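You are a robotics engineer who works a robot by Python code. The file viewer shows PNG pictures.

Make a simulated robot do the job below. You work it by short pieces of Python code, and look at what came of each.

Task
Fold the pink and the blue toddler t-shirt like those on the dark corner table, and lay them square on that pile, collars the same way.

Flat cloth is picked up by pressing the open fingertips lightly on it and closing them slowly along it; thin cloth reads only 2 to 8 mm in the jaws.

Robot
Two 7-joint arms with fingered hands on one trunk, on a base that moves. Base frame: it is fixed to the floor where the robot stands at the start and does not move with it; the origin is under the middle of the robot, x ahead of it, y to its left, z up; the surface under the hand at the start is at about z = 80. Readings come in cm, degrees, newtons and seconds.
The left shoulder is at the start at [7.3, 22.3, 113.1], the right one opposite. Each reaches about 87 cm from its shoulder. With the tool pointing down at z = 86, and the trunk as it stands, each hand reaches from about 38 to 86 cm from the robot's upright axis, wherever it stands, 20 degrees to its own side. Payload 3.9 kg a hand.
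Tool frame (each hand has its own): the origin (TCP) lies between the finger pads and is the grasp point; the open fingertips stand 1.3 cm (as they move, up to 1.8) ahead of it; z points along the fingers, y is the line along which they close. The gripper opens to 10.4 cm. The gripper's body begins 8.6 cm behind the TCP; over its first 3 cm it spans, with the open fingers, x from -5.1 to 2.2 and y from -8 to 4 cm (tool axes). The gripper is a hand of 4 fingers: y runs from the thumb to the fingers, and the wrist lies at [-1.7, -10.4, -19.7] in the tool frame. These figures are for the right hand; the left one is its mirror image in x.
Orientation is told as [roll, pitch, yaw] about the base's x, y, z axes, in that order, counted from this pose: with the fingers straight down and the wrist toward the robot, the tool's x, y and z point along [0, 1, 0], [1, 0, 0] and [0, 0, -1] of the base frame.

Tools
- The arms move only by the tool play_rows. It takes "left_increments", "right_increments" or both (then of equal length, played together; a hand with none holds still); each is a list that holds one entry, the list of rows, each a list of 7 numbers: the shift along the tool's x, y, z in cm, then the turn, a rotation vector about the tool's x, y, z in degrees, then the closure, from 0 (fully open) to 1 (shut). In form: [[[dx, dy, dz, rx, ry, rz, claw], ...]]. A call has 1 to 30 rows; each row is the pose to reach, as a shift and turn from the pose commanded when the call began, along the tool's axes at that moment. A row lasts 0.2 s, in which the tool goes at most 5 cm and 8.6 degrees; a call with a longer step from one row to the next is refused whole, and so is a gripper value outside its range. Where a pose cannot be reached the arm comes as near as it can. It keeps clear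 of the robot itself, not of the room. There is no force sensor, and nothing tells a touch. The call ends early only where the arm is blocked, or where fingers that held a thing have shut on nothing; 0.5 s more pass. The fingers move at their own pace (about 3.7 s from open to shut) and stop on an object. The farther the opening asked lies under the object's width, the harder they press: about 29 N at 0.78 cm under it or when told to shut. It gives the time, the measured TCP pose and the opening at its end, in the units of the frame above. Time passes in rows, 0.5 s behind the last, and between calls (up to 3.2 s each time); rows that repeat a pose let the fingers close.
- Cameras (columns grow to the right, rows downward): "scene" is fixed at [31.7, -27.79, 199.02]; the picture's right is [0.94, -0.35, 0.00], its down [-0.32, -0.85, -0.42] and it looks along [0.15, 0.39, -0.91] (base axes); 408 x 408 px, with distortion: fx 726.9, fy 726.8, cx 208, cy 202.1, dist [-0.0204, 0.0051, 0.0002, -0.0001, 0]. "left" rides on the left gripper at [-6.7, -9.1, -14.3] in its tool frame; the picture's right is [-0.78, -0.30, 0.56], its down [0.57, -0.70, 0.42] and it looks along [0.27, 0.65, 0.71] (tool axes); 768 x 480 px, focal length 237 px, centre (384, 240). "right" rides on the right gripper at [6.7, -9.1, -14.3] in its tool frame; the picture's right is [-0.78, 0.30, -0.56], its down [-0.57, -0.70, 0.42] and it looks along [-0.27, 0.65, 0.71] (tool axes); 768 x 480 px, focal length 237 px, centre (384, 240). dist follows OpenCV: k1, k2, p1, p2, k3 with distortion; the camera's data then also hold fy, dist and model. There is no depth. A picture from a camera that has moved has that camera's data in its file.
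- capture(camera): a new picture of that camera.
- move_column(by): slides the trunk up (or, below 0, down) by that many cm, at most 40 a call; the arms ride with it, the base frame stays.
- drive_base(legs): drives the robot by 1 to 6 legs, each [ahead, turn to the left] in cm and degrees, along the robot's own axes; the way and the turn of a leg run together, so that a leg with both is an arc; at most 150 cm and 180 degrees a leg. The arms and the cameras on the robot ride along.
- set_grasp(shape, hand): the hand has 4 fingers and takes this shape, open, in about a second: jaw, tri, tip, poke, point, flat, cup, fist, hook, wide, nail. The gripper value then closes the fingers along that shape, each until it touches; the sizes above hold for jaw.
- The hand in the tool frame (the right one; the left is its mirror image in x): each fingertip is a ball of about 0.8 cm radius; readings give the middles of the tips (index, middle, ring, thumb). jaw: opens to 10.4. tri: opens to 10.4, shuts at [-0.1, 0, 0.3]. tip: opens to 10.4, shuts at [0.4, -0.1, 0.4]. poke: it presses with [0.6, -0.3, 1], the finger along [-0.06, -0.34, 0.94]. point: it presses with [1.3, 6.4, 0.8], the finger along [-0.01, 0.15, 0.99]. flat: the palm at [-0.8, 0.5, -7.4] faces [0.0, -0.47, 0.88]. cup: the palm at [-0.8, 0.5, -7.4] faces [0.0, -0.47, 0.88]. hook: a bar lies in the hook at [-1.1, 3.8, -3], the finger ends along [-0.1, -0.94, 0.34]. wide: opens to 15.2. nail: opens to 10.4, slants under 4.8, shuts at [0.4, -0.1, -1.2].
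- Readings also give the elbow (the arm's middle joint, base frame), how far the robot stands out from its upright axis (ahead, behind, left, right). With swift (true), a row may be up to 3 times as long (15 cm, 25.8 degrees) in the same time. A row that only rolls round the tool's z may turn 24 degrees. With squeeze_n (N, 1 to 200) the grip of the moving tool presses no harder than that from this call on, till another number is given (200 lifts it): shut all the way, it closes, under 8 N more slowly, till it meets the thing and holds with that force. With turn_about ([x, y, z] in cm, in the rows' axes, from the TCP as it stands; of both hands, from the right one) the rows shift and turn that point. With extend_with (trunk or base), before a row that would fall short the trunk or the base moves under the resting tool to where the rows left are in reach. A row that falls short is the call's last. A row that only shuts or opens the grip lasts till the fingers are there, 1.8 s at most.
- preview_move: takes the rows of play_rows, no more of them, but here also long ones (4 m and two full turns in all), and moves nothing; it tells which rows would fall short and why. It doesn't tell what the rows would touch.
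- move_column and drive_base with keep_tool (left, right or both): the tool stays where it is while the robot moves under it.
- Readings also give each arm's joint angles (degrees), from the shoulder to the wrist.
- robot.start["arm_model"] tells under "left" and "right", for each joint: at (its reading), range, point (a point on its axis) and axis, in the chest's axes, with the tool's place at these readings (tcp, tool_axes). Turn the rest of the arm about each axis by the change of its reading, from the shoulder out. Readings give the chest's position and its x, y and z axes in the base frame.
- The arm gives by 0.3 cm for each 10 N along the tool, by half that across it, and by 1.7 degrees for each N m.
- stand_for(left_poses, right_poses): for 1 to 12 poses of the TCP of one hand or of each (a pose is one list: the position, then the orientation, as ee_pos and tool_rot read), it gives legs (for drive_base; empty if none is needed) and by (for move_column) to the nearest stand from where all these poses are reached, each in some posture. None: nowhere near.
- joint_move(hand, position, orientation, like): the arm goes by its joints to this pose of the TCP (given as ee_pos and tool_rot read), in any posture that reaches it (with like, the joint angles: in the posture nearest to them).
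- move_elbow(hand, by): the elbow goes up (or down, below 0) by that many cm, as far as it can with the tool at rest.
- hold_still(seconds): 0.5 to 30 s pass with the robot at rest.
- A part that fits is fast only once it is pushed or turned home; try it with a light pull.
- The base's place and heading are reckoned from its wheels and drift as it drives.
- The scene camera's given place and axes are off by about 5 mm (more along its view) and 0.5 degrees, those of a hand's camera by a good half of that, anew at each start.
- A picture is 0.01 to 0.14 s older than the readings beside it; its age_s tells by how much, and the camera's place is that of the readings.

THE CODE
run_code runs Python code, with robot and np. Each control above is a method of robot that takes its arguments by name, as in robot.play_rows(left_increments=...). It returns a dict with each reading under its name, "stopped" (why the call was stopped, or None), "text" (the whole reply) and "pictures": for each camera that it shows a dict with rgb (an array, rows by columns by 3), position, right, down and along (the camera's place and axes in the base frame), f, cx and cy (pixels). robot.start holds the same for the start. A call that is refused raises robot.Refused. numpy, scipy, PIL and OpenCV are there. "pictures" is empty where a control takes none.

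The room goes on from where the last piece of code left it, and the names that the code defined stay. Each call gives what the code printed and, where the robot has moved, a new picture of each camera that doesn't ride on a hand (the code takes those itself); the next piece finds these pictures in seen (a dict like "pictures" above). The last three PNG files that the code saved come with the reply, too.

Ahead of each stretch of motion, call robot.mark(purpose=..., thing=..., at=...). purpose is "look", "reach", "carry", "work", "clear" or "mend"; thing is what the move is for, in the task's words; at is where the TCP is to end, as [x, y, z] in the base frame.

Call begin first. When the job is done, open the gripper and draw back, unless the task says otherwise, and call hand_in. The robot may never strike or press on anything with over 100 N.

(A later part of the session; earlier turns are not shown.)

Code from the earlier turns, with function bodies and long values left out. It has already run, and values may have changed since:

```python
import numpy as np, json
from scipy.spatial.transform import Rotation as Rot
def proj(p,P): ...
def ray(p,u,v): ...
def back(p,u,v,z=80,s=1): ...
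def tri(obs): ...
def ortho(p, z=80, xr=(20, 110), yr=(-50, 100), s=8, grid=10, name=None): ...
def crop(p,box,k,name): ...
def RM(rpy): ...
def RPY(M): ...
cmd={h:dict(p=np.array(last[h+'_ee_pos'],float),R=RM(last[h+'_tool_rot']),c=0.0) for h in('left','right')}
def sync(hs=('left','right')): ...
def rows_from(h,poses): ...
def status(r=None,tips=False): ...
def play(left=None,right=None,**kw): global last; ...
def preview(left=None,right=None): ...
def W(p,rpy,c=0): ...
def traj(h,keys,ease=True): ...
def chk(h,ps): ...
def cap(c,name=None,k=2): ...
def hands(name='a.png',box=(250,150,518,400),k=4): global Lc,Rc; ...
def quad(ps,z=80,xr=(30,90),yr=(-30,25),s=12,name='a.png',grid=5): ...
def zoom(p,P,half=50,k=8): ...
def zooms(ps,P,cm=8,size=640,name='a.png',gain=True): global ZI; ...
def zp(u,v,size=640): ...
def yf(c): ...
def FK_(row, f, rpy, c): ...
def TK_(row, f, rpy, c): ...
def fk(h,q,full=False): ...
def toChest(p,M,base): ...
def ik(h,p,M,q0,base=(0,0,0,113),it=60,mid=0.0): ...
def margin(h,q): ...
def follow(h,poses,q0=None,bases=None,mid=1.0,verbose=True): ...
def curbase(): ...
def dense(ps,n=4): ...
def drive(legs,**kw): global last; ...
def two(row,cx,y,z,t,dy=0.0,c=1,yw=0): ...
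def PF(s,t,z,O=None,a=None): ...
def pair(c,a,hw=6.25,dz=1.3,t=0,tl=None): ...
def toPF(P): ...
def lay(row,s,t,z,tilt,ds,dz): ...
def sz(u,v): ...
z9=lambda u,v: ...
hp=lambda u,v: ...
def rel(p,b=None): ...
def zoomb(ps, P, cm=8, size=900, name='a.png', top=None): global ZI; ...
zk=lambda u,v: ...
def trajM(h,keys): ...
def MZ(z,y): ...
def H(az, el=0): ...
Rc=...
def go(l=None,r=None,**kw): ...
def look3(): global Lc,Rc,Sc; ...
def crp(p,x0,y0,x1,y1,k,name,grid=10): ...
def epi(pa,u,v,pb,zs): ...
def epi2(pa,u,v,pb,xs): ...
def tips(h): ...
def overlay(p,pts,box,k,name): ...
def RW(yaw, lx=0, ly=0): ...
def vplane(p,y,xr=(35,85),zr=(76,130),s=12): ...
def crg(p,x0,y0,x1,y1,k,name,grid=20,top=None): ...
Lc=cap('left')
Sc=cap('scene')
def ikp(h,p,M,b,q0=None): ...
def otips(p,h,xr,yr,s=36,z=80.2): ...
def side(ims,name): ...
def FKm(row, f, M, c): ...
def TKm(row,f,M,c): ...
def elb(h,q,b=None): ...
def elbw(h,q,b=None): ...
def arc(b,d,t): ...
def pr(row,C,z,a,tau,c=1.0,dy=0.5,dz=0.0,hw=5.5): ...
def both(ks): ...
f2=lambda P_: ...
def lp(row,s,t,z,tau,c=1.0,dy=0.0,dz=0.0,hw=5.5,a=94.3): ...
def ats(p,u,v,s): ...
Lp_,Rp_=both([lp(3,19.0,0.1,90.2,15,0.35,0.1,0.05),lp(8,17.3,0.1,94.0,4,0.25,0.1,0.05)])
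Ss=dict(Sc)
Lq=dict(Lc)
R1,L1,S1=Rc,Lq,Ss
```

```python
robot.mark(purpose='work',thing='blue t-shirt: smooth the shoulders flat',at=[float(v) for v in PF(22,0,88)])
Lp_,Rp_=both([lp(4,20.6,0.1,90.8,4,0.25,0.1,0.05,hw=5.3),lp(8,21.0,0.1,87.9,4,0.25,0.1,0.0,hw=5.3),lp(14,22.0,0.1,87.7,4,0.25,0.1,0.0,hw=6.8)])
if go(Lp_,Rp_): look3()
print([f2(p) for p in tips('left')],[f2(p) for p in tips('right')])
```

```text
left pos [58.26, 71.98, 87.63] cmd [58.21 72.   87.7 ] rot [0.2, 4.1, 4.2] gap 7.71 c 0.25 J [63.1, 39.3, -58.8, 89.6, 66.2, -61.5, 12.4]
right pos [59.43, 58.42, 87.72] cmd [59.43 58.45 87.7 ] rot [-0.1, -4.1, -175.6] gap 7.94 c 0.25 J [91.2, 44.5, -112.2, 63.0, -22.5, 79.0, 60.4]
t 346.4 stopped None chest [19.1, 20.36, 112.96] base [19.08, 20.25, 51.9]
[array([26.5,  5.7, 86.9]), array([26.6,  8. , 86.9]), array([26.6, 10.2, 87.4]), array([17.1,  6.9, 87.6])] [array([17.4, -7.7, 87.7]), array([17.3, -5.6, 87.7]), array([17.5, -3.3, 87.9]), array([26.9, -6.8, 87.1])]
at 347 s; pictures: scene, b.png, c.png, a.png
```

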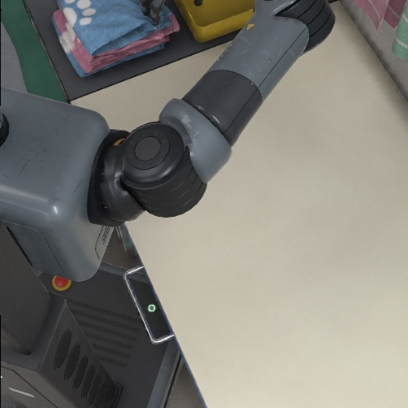

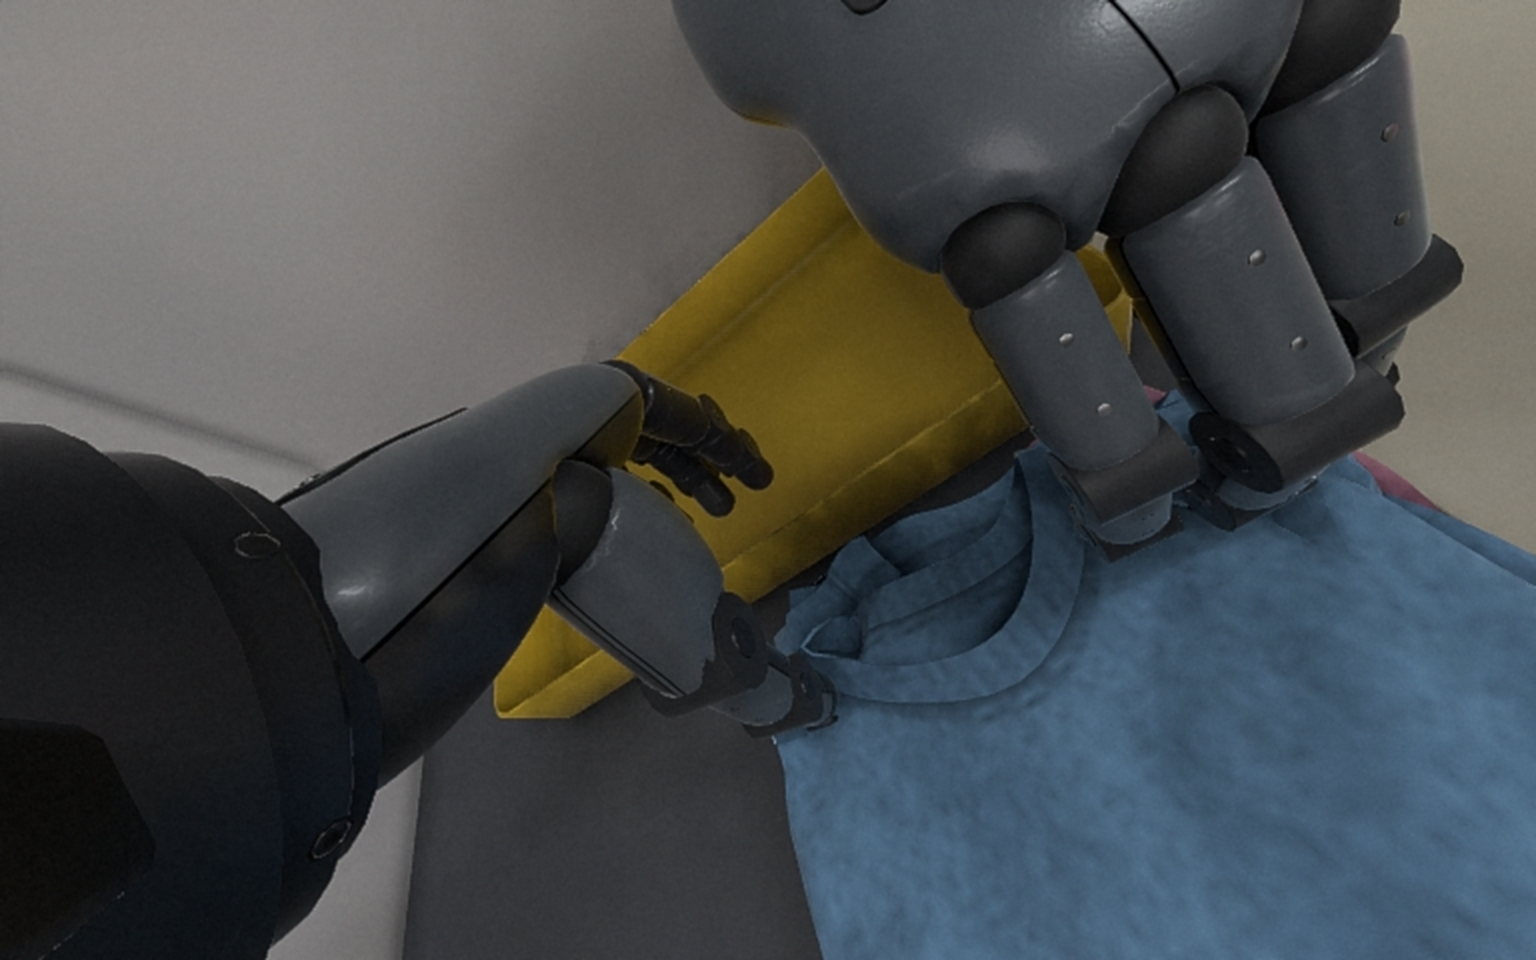

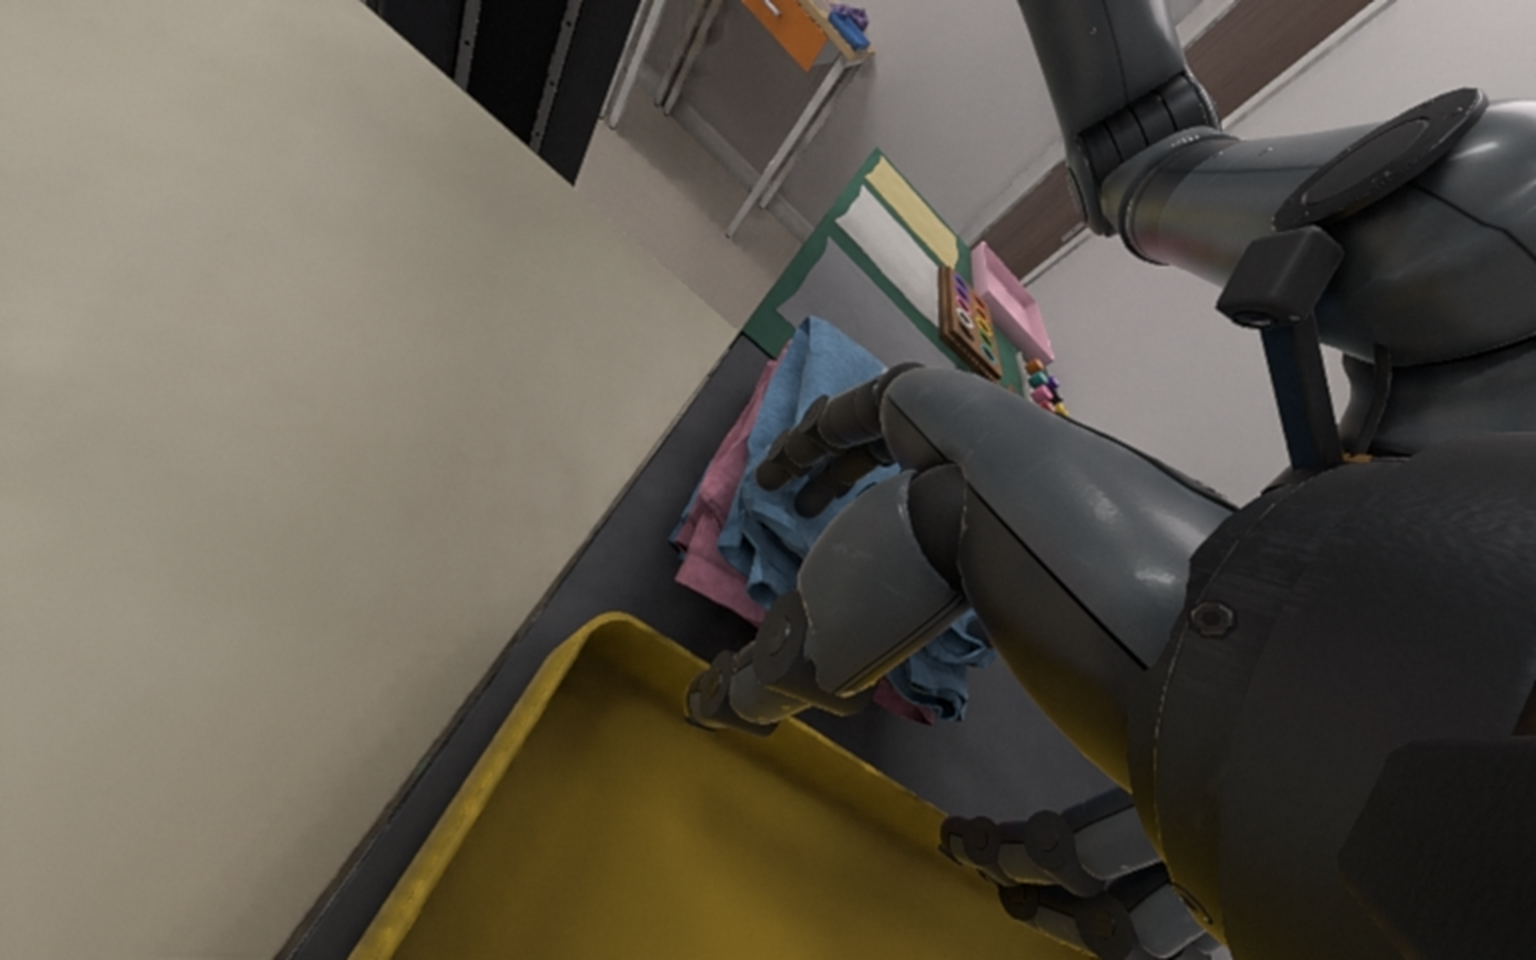

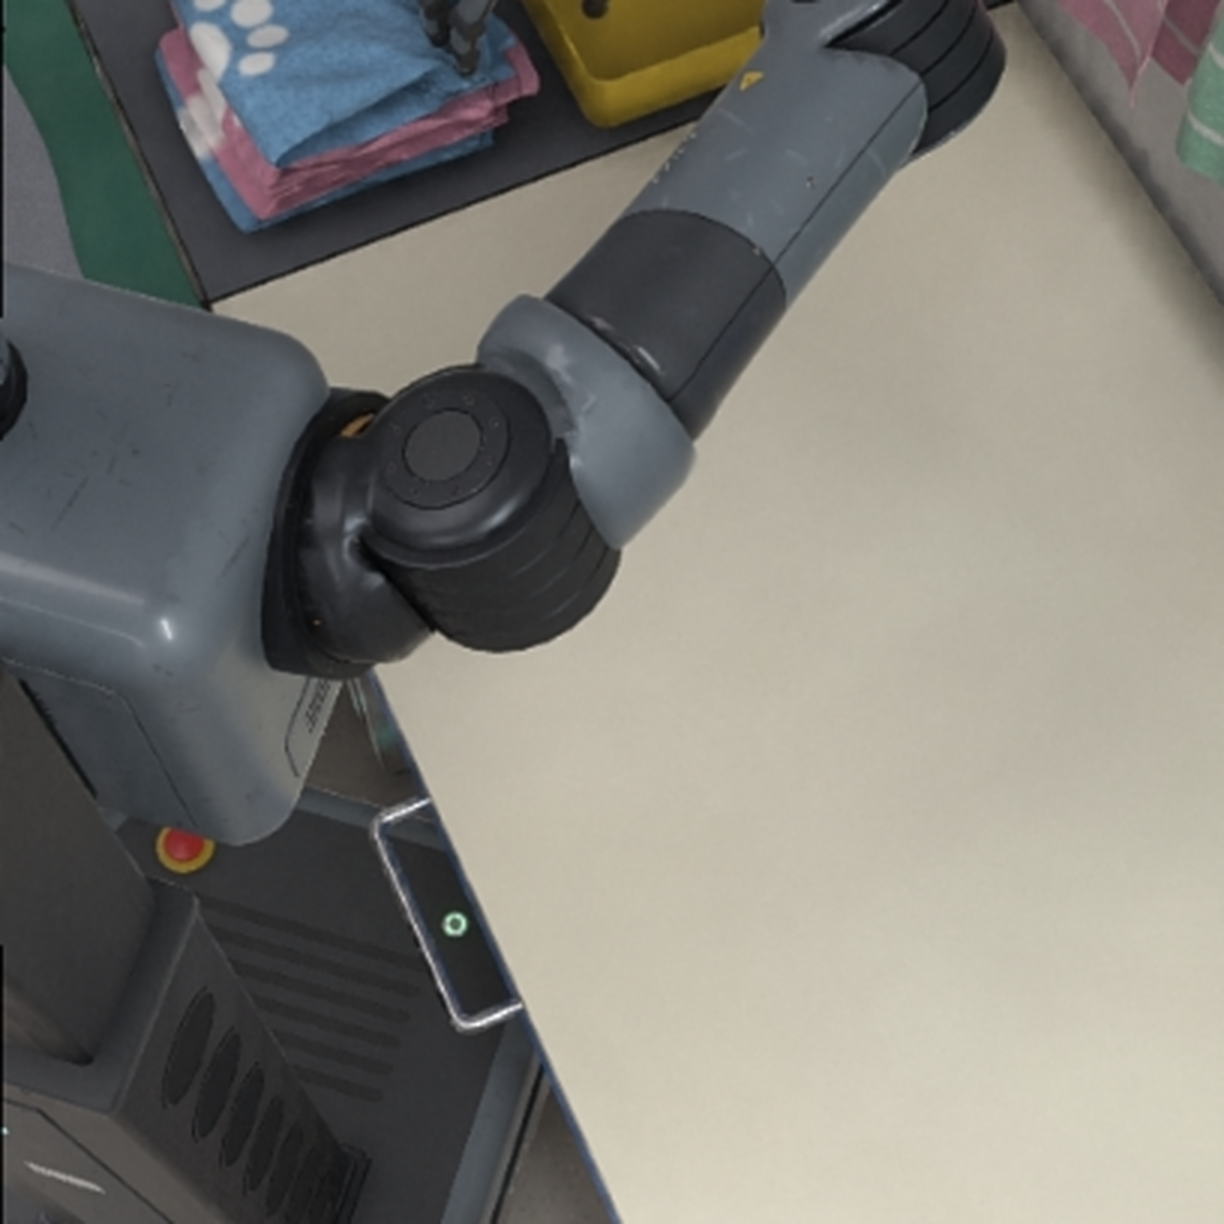

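```python
robot.mark(purpose='clear',thing='the pile with the blue t-shirt on top',at=[float(v) for v in PF(17,0,101)])
Lp_,Rp_=both([lp(3,22.0,0.1,91.0,4,0.2,0.1,0.0,hw=6.9),lp(10,17.0,-1,101,8,0.0,0.1,0.0,hw=11)])
if go(Lp_,Rp_): look3()
Ss=dict(Sc); Ss['position']=np.array(Sc['position'])+[1.38,-1.8,0]
Lq=dict(Lc); Lq['cx']=Lc['cx']-4; Lq['cy']=Lc['cy']-3; Lq['position']=np.array(Lc['position'])+[0.67,-0.94,0]
```

```text
left pos [53.03, 74.72, 100.97] cmd [ 53.   74.7 101. ] rot [0.1, 7.8, 4.4] gap 9.73 c 0.0 J [71.1, 48.3, -49.0, 93.8, 79.5, -78.0, 9.3]
right pos [54.82, 52.8, 101.04] cmd [ 54.85  52.78 101.  ] rot [0.0, -8.0, -175.8] gap 10.32 c 0.0 J [103.5, 61.6, -108.7, 86.5, -20.5, 80.9, 72.0]
t 349.1 stopped None chest [19.11, 20.39, 112.96] base [19.08, 20.25, 51.9]
at 351 s; pictures: scene, b.png, c.png, a.png
```

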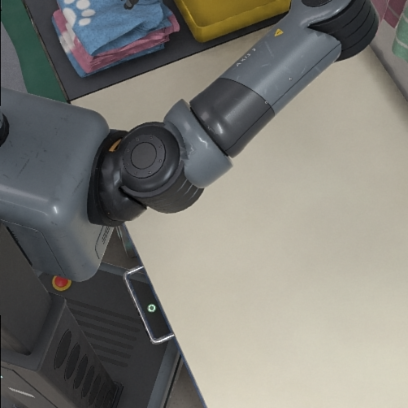

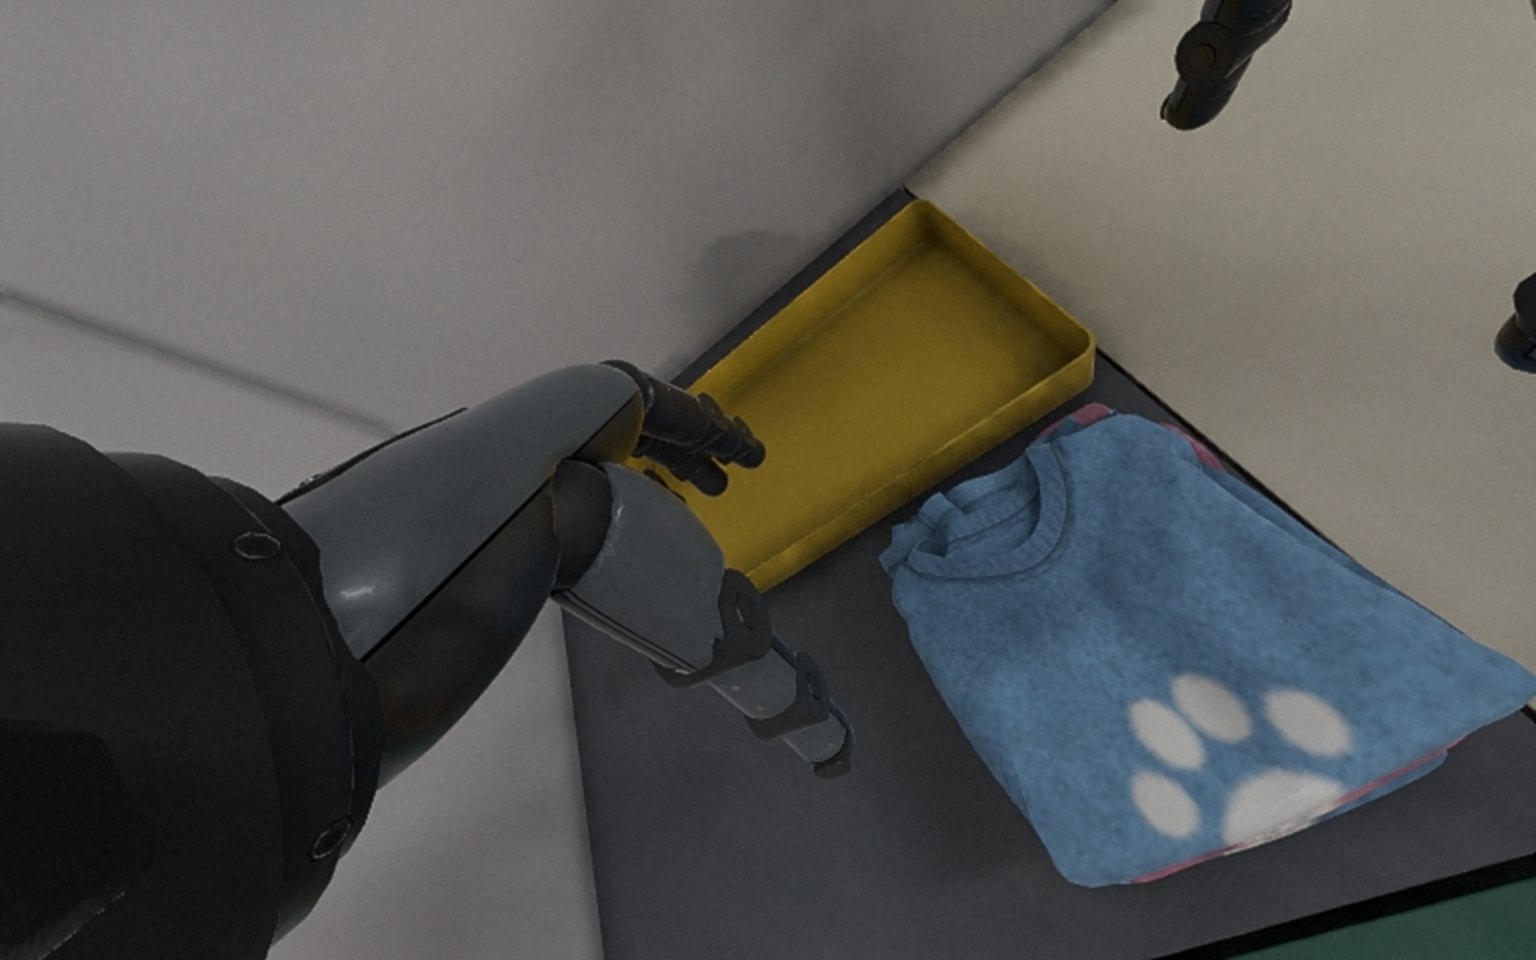

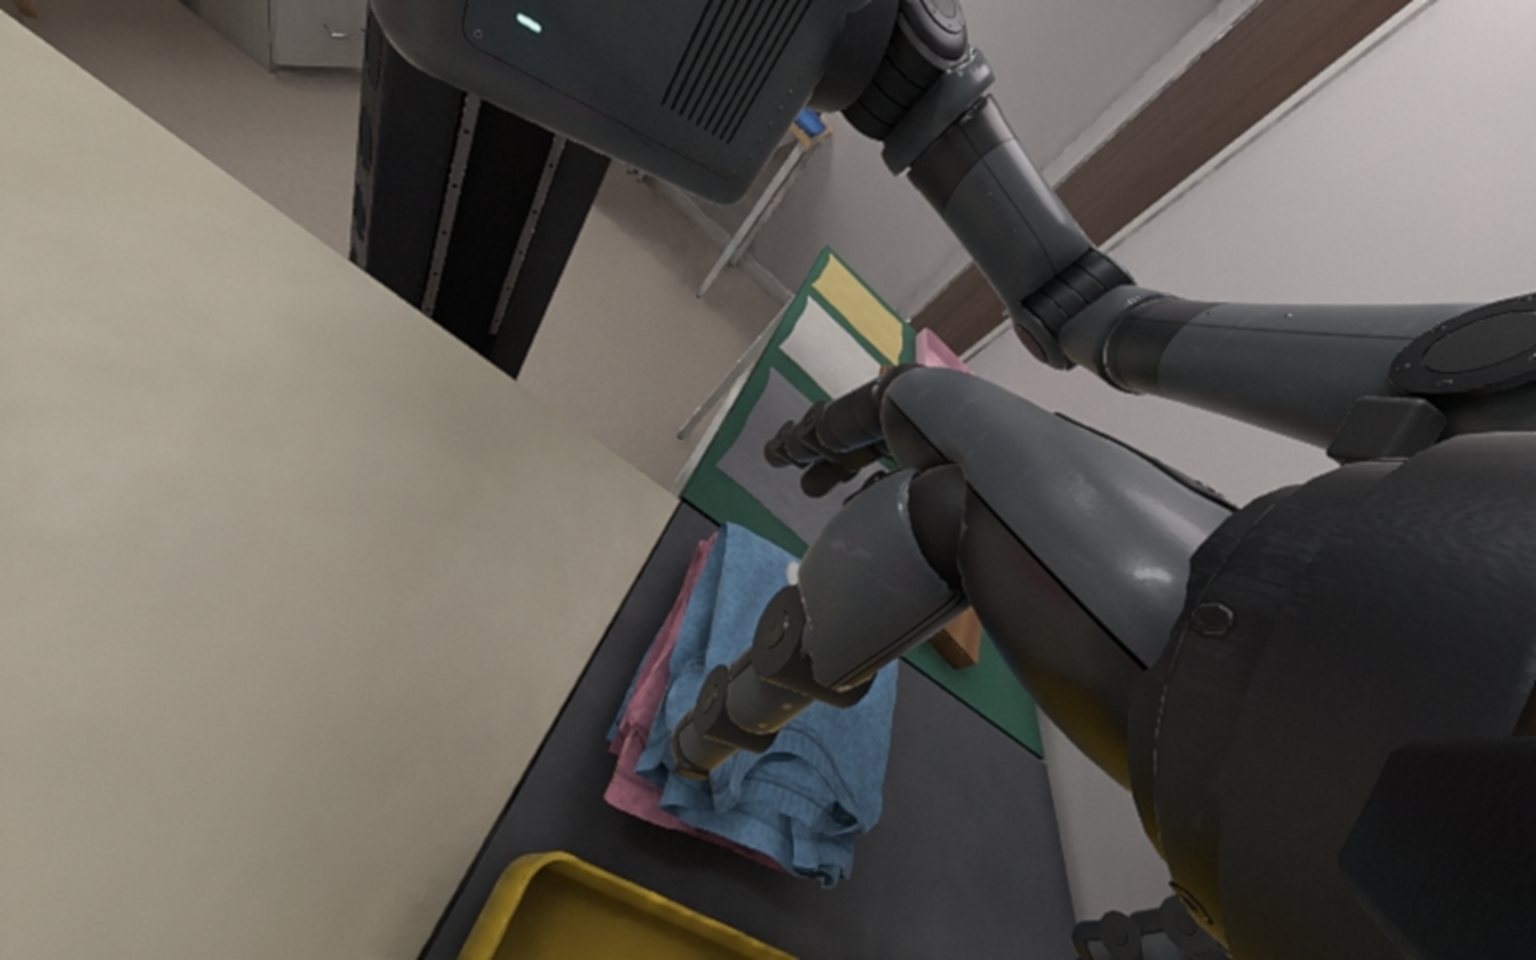

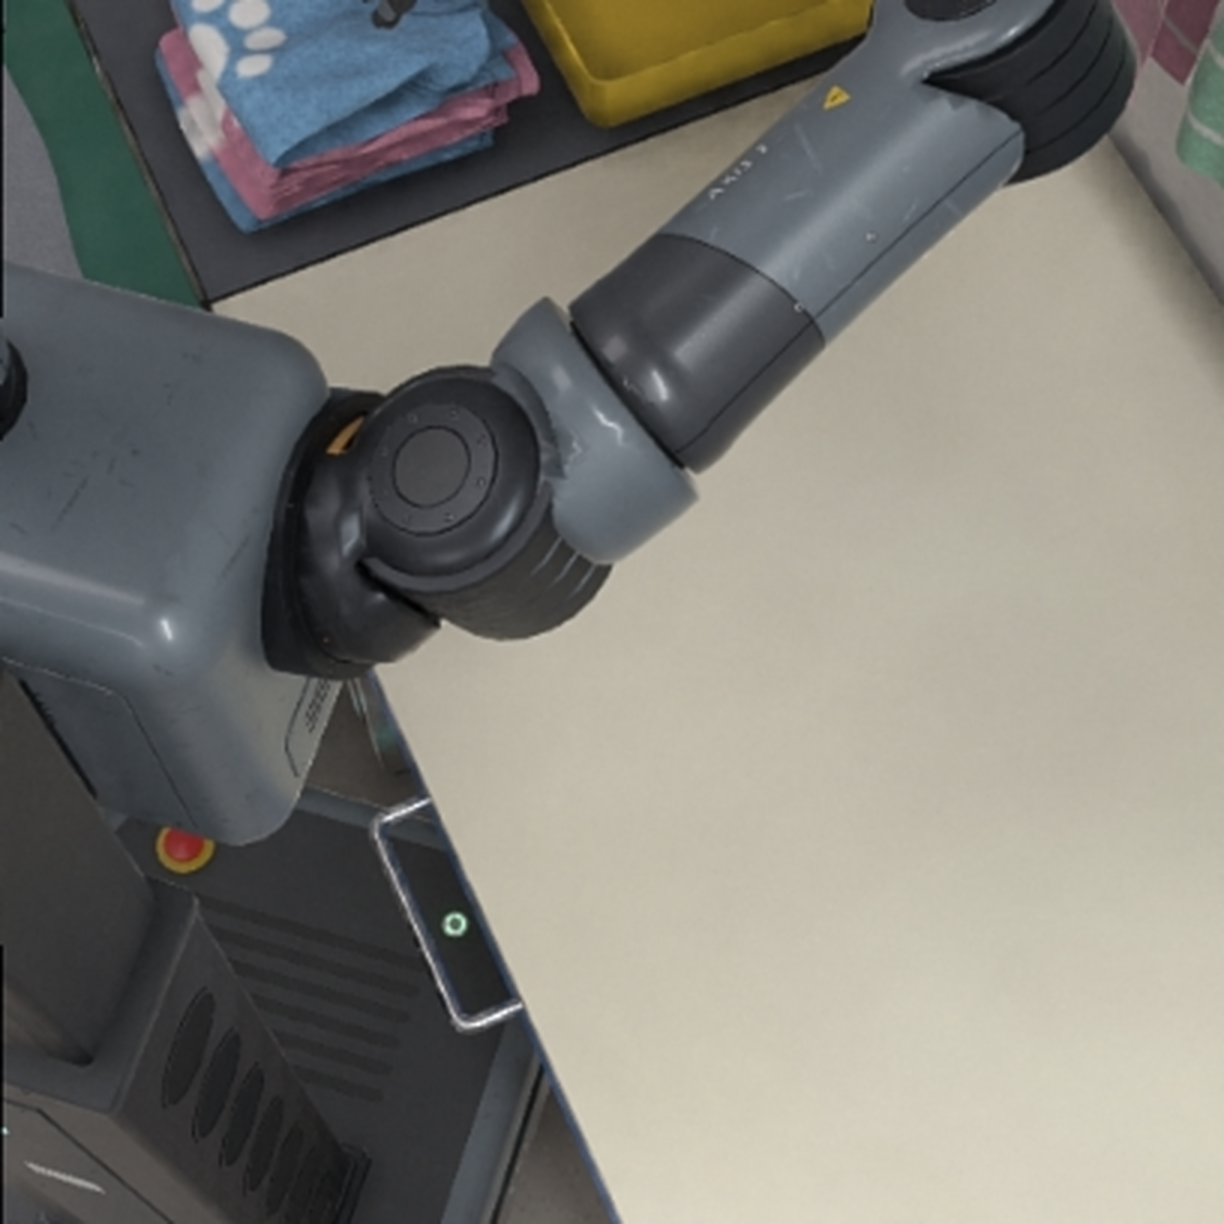

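```python
crg(Lc,420,180,768,460,4,'a.png'); crg(Rc,290,245,470,455,6,'b.png')
quad([Lq,Rc],z=88,xr=(32,64),yr=(48,80),s=20,name='c.png')
for n,a,b in (('toe1',(654,361),(85,21.5)),('toe2',(605,353),(88,13)),('toe3',(583,367),(83,4))):
    X,e=tri([(Lq,*a),(Ss,*b)]); print(n,f2(X),e)
for n,a,b in (('toe1 L1',(654,361),(640,427)),('toe2',(605,353),(575,410)),('toe3',(583,367),(543,427))):
    X,e=tri([(Lq,*a),(L1,*b)]); print(n,f2(X),e)
for z in (87,88):
    print(z,[f2(back(Lq,u,v,z)) for u,v in ((770,340),(720,373),(620,427),(535,441),(490,375),(447,295),(440,278),(470,246),(560,207),(595,222),(680,282))])
```

```text
toe1 [ 5.5 -3.2 89.5] [np.float64(0.23), np.float64(0.23)]
toe2 [ 6.9 -1.2 88.9] [np.float64(0.29), np.float64(0.29)]
toe3 [ 6.7  0.9 89.4] [np.float64(0.27), np.float64(0.27)]
toe1 L1 [ 5.5 -3.6 88.4] [np.float64(0.08), np.float64(0.08)]
toe2 [ 6.9 -1.4 88. ] [np.float64(0.14), np.float64(0.14)]
toe3 [ 6.7  0.7 88.4] [np.float64(0.09), np.float64(0.09)]
87 [array([  4. , -10.1,  87. ]), array([ 3.3, -6.5, 87. ]), array([ 2.4,  1.3, 87. ]), array([ 3.3,  7.6, 87. ]), array([ 8.9,  8.1, 87. ]), array([17.9,  7.7, 87. ]), array([20.1,  7.4, 87. ]), array([21.5,  2.2, 87. ]), array([19.7, -7.8, 87. ]), array([16.6, -8.8, 87. ]), array([ 9.2, -9.4, 87. ])]
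88 [array([ 4.3, -9.7, 88. ]), array([ 3.6, -6.2, 88. ]), array([ 2.7,  1.3, 88. ]), array([ 3.6,  7.5, 88. ]), array([ 9. ,  7.9, 88. ]), array([17.6,  7.6, 88. ]), array([19.8,  7.2, 88. ]), array([21.1,  2.2, 88. ]), array([19.4, -7.4, 88. ]), array([16.3, -8.5, 88. ]), array([ 9.2, -9. , 88. ])]
at 351 s; pictures: a.png, b.png, c.png
```

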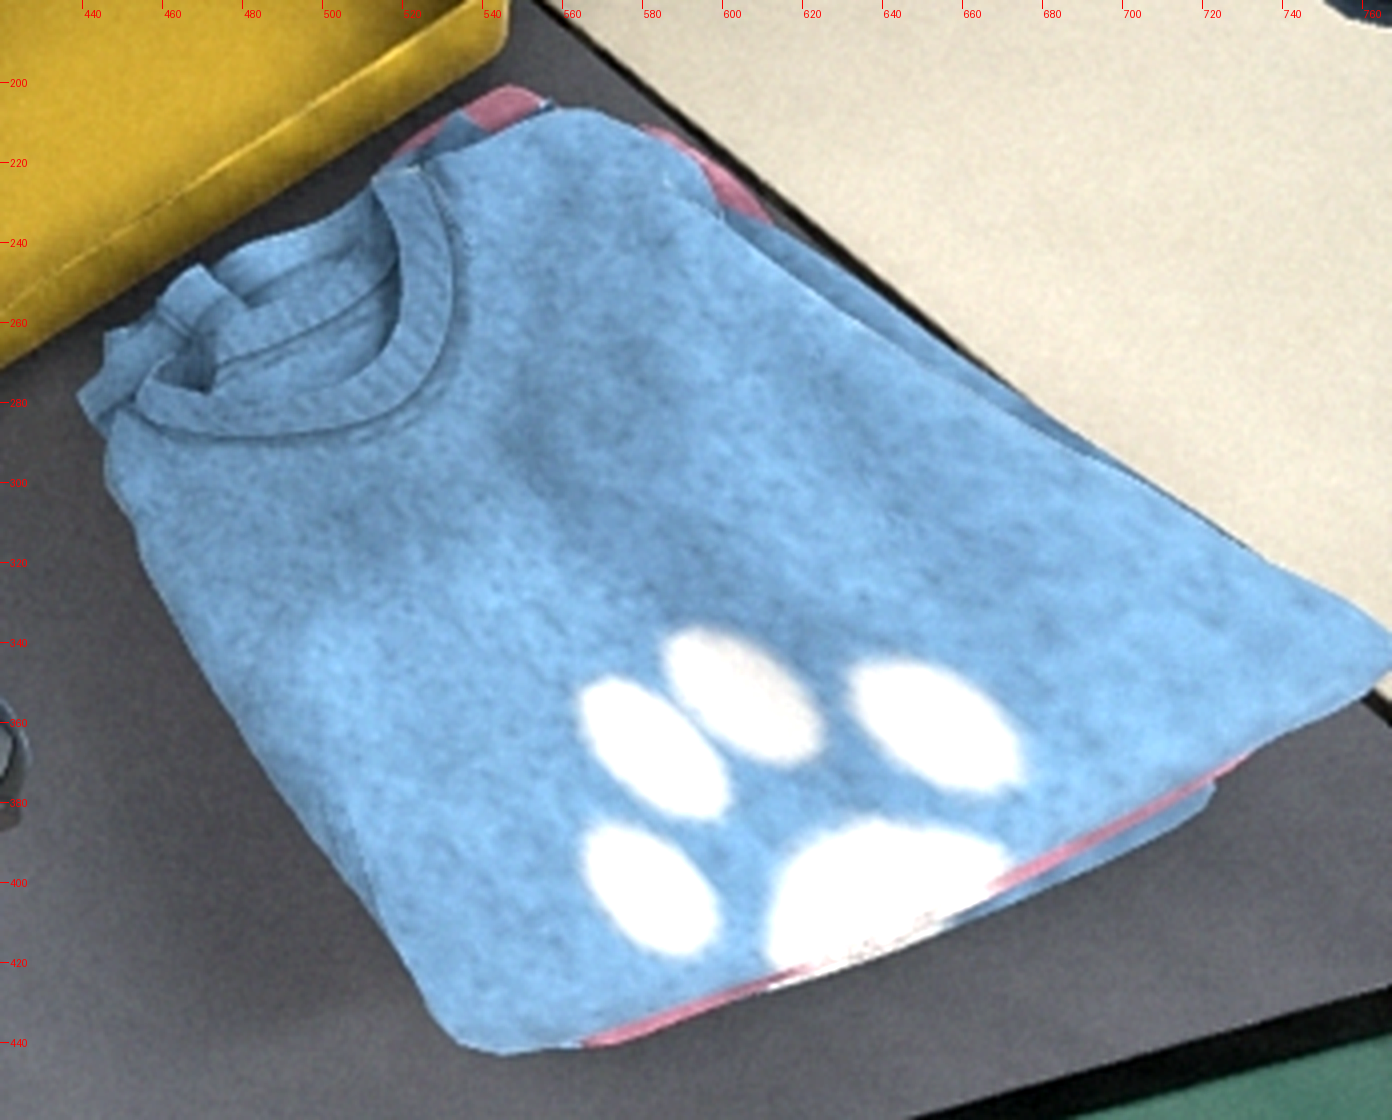

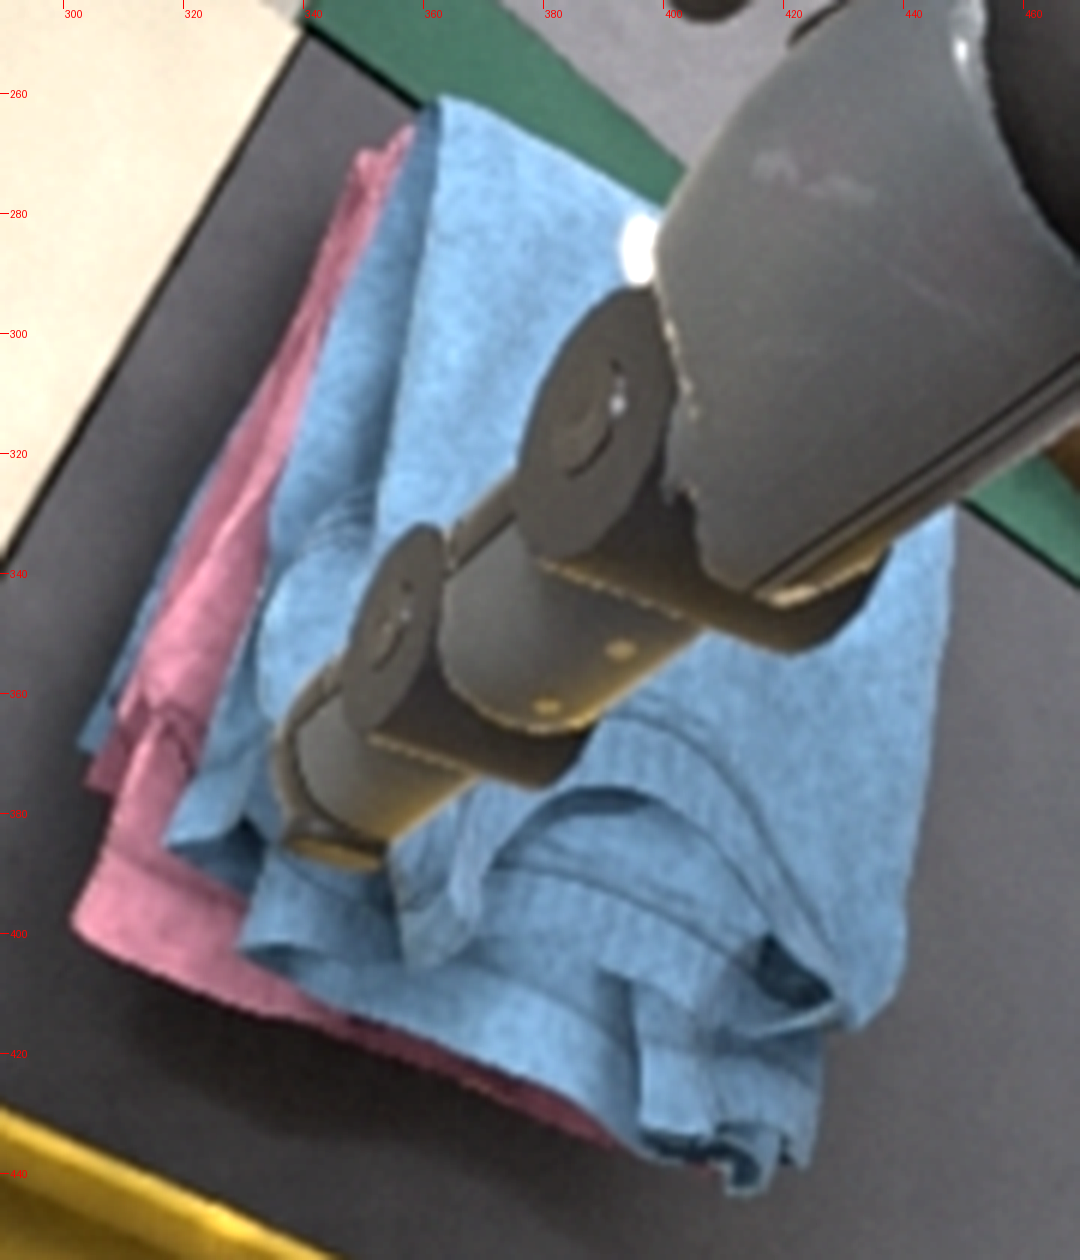

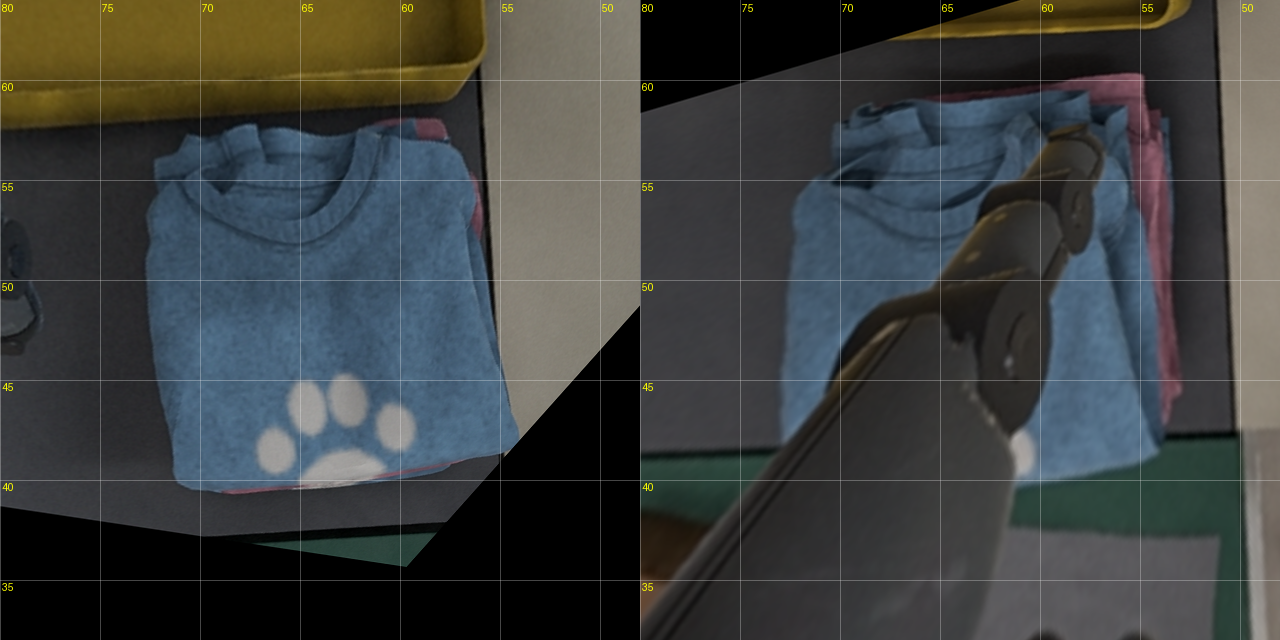

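```python
robot.mark(purpose='clear',thing='the finished pile',at=[43,74,110])
Lp_=trajM('left',[(9,[43,74,110],cmd['left']['R'],0.0)])
Rp_=trajM('right',[(9,[55,42,106],Rot.from_euler('z',-15,degrees=True).as_matrix()@cmd['right']['R'],0.0)])
if go(Lp_,Rp_): look3()
```

```text
left pos [43.06, 73.92, 110.0] cmd [ 43.  74. 110.] rot [0.1, 7.7, 4.4] gap 9.73 c 0.0 J [70.2, 65.4, -37.9, 107.8, 93.1, -85.9, 10.4]
right pos [54.93, 41.94, 106.06] cmd [ 55.  42. 106.] rot [0.2, -7.8, 169.3] gap 10.37 c 0.0 J [110.3, 90.6, -109.9, 111.6, -24.7, 76.0, 86.3]
t 353.0 stopped None chest [19.09, 20.35, 112.94] base [19.08, 20.25, 51.9]
at 355 s; pictures: scene, b.png, c.png, a.png
```

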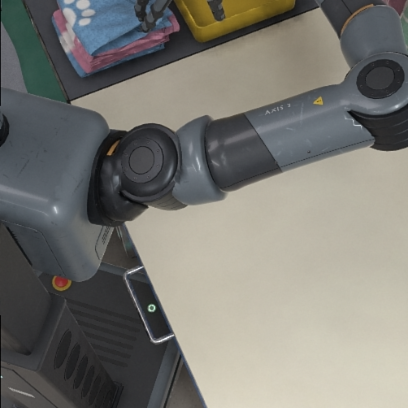

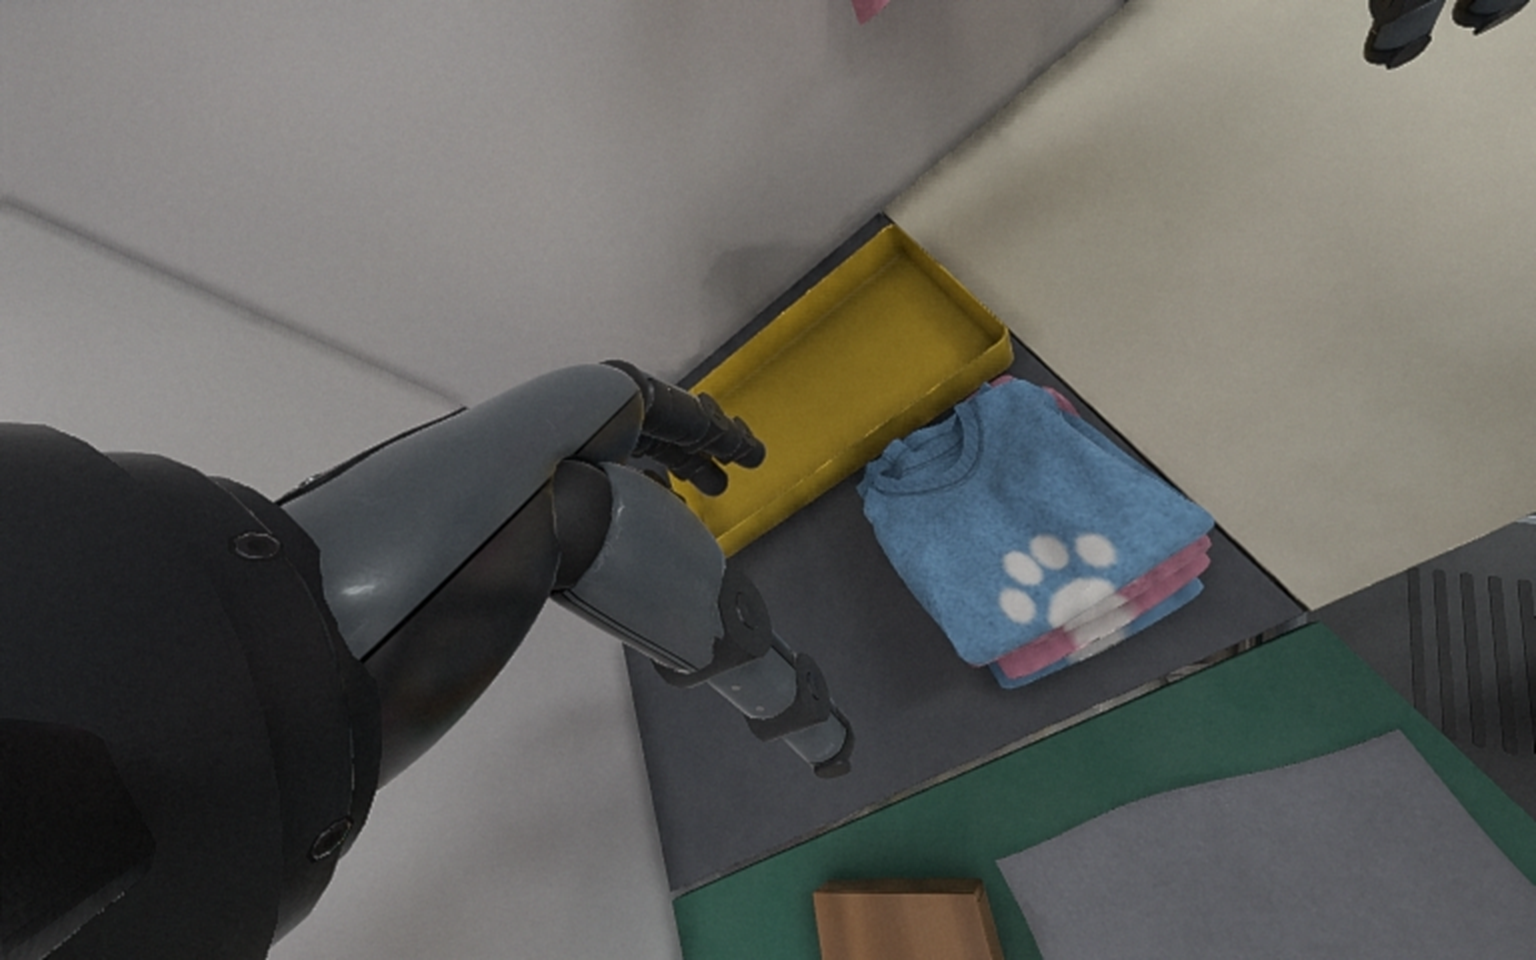

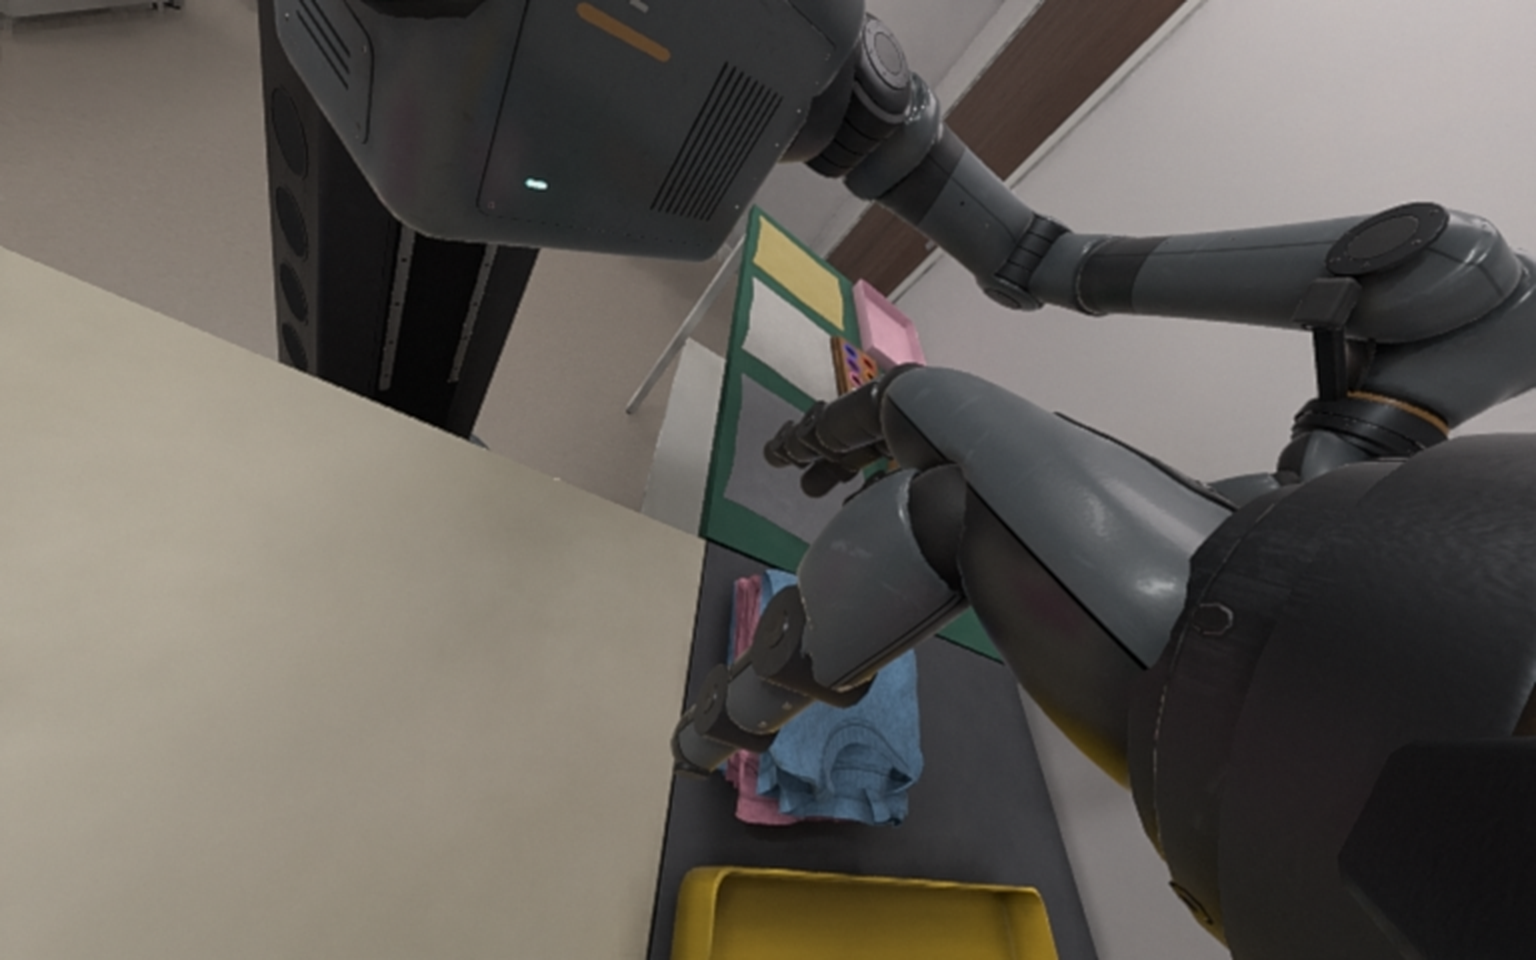

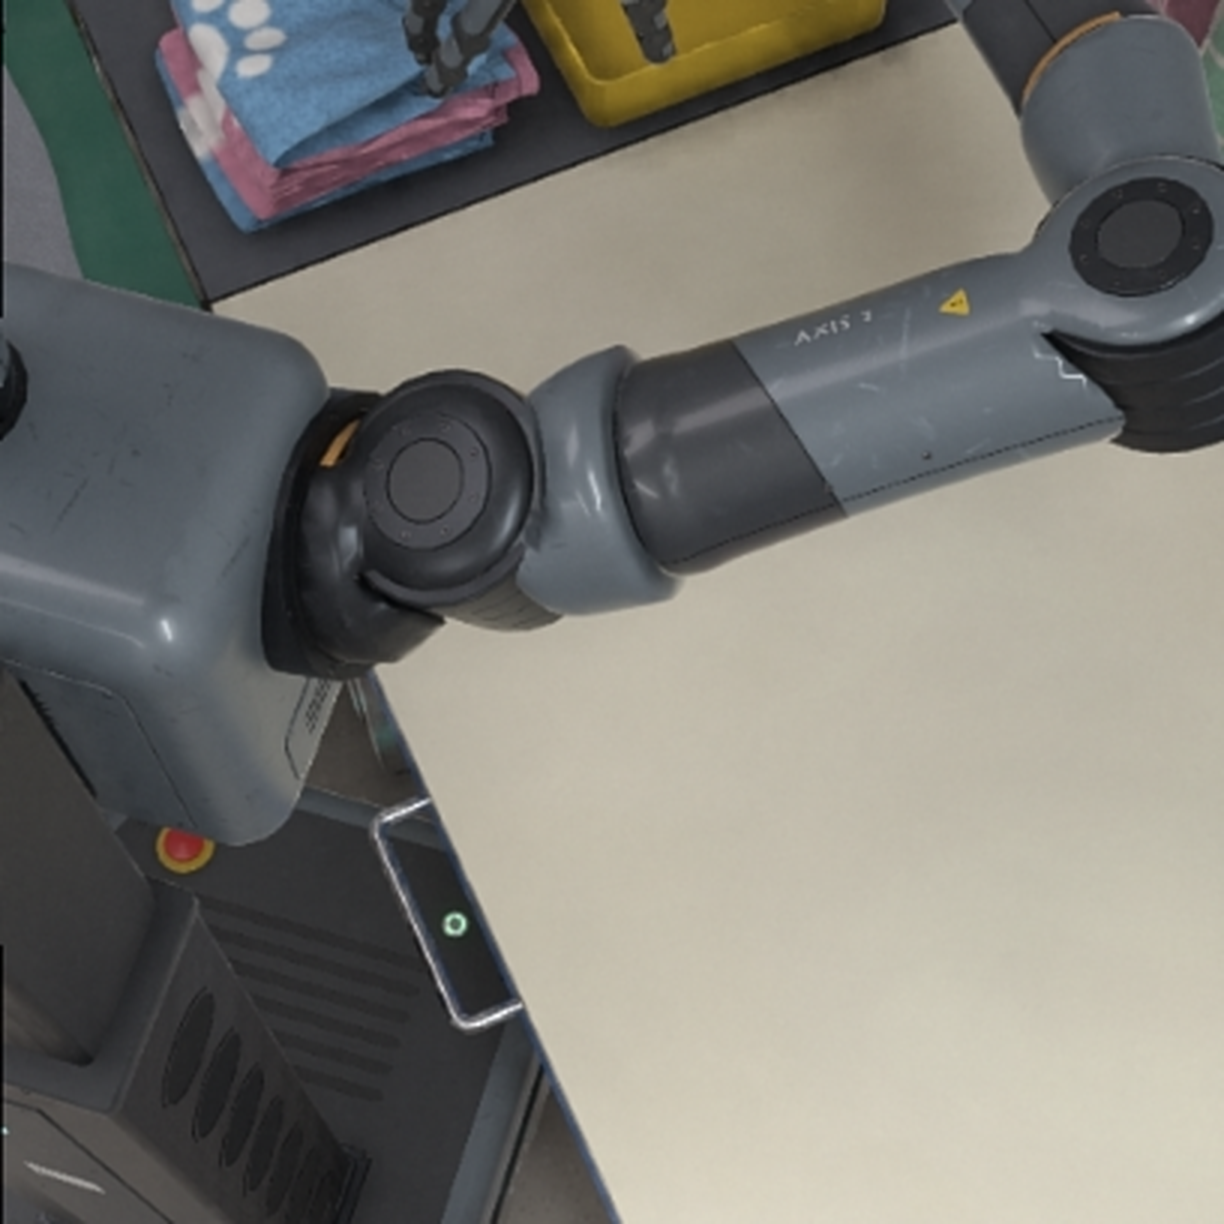

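```python
crg(Lc,415,175,625,355,6,'a.png'); crg(Rc,340,270,480,430,7,'b.png')
```

```text
at 355 s; pictures: a.png, b.png
```

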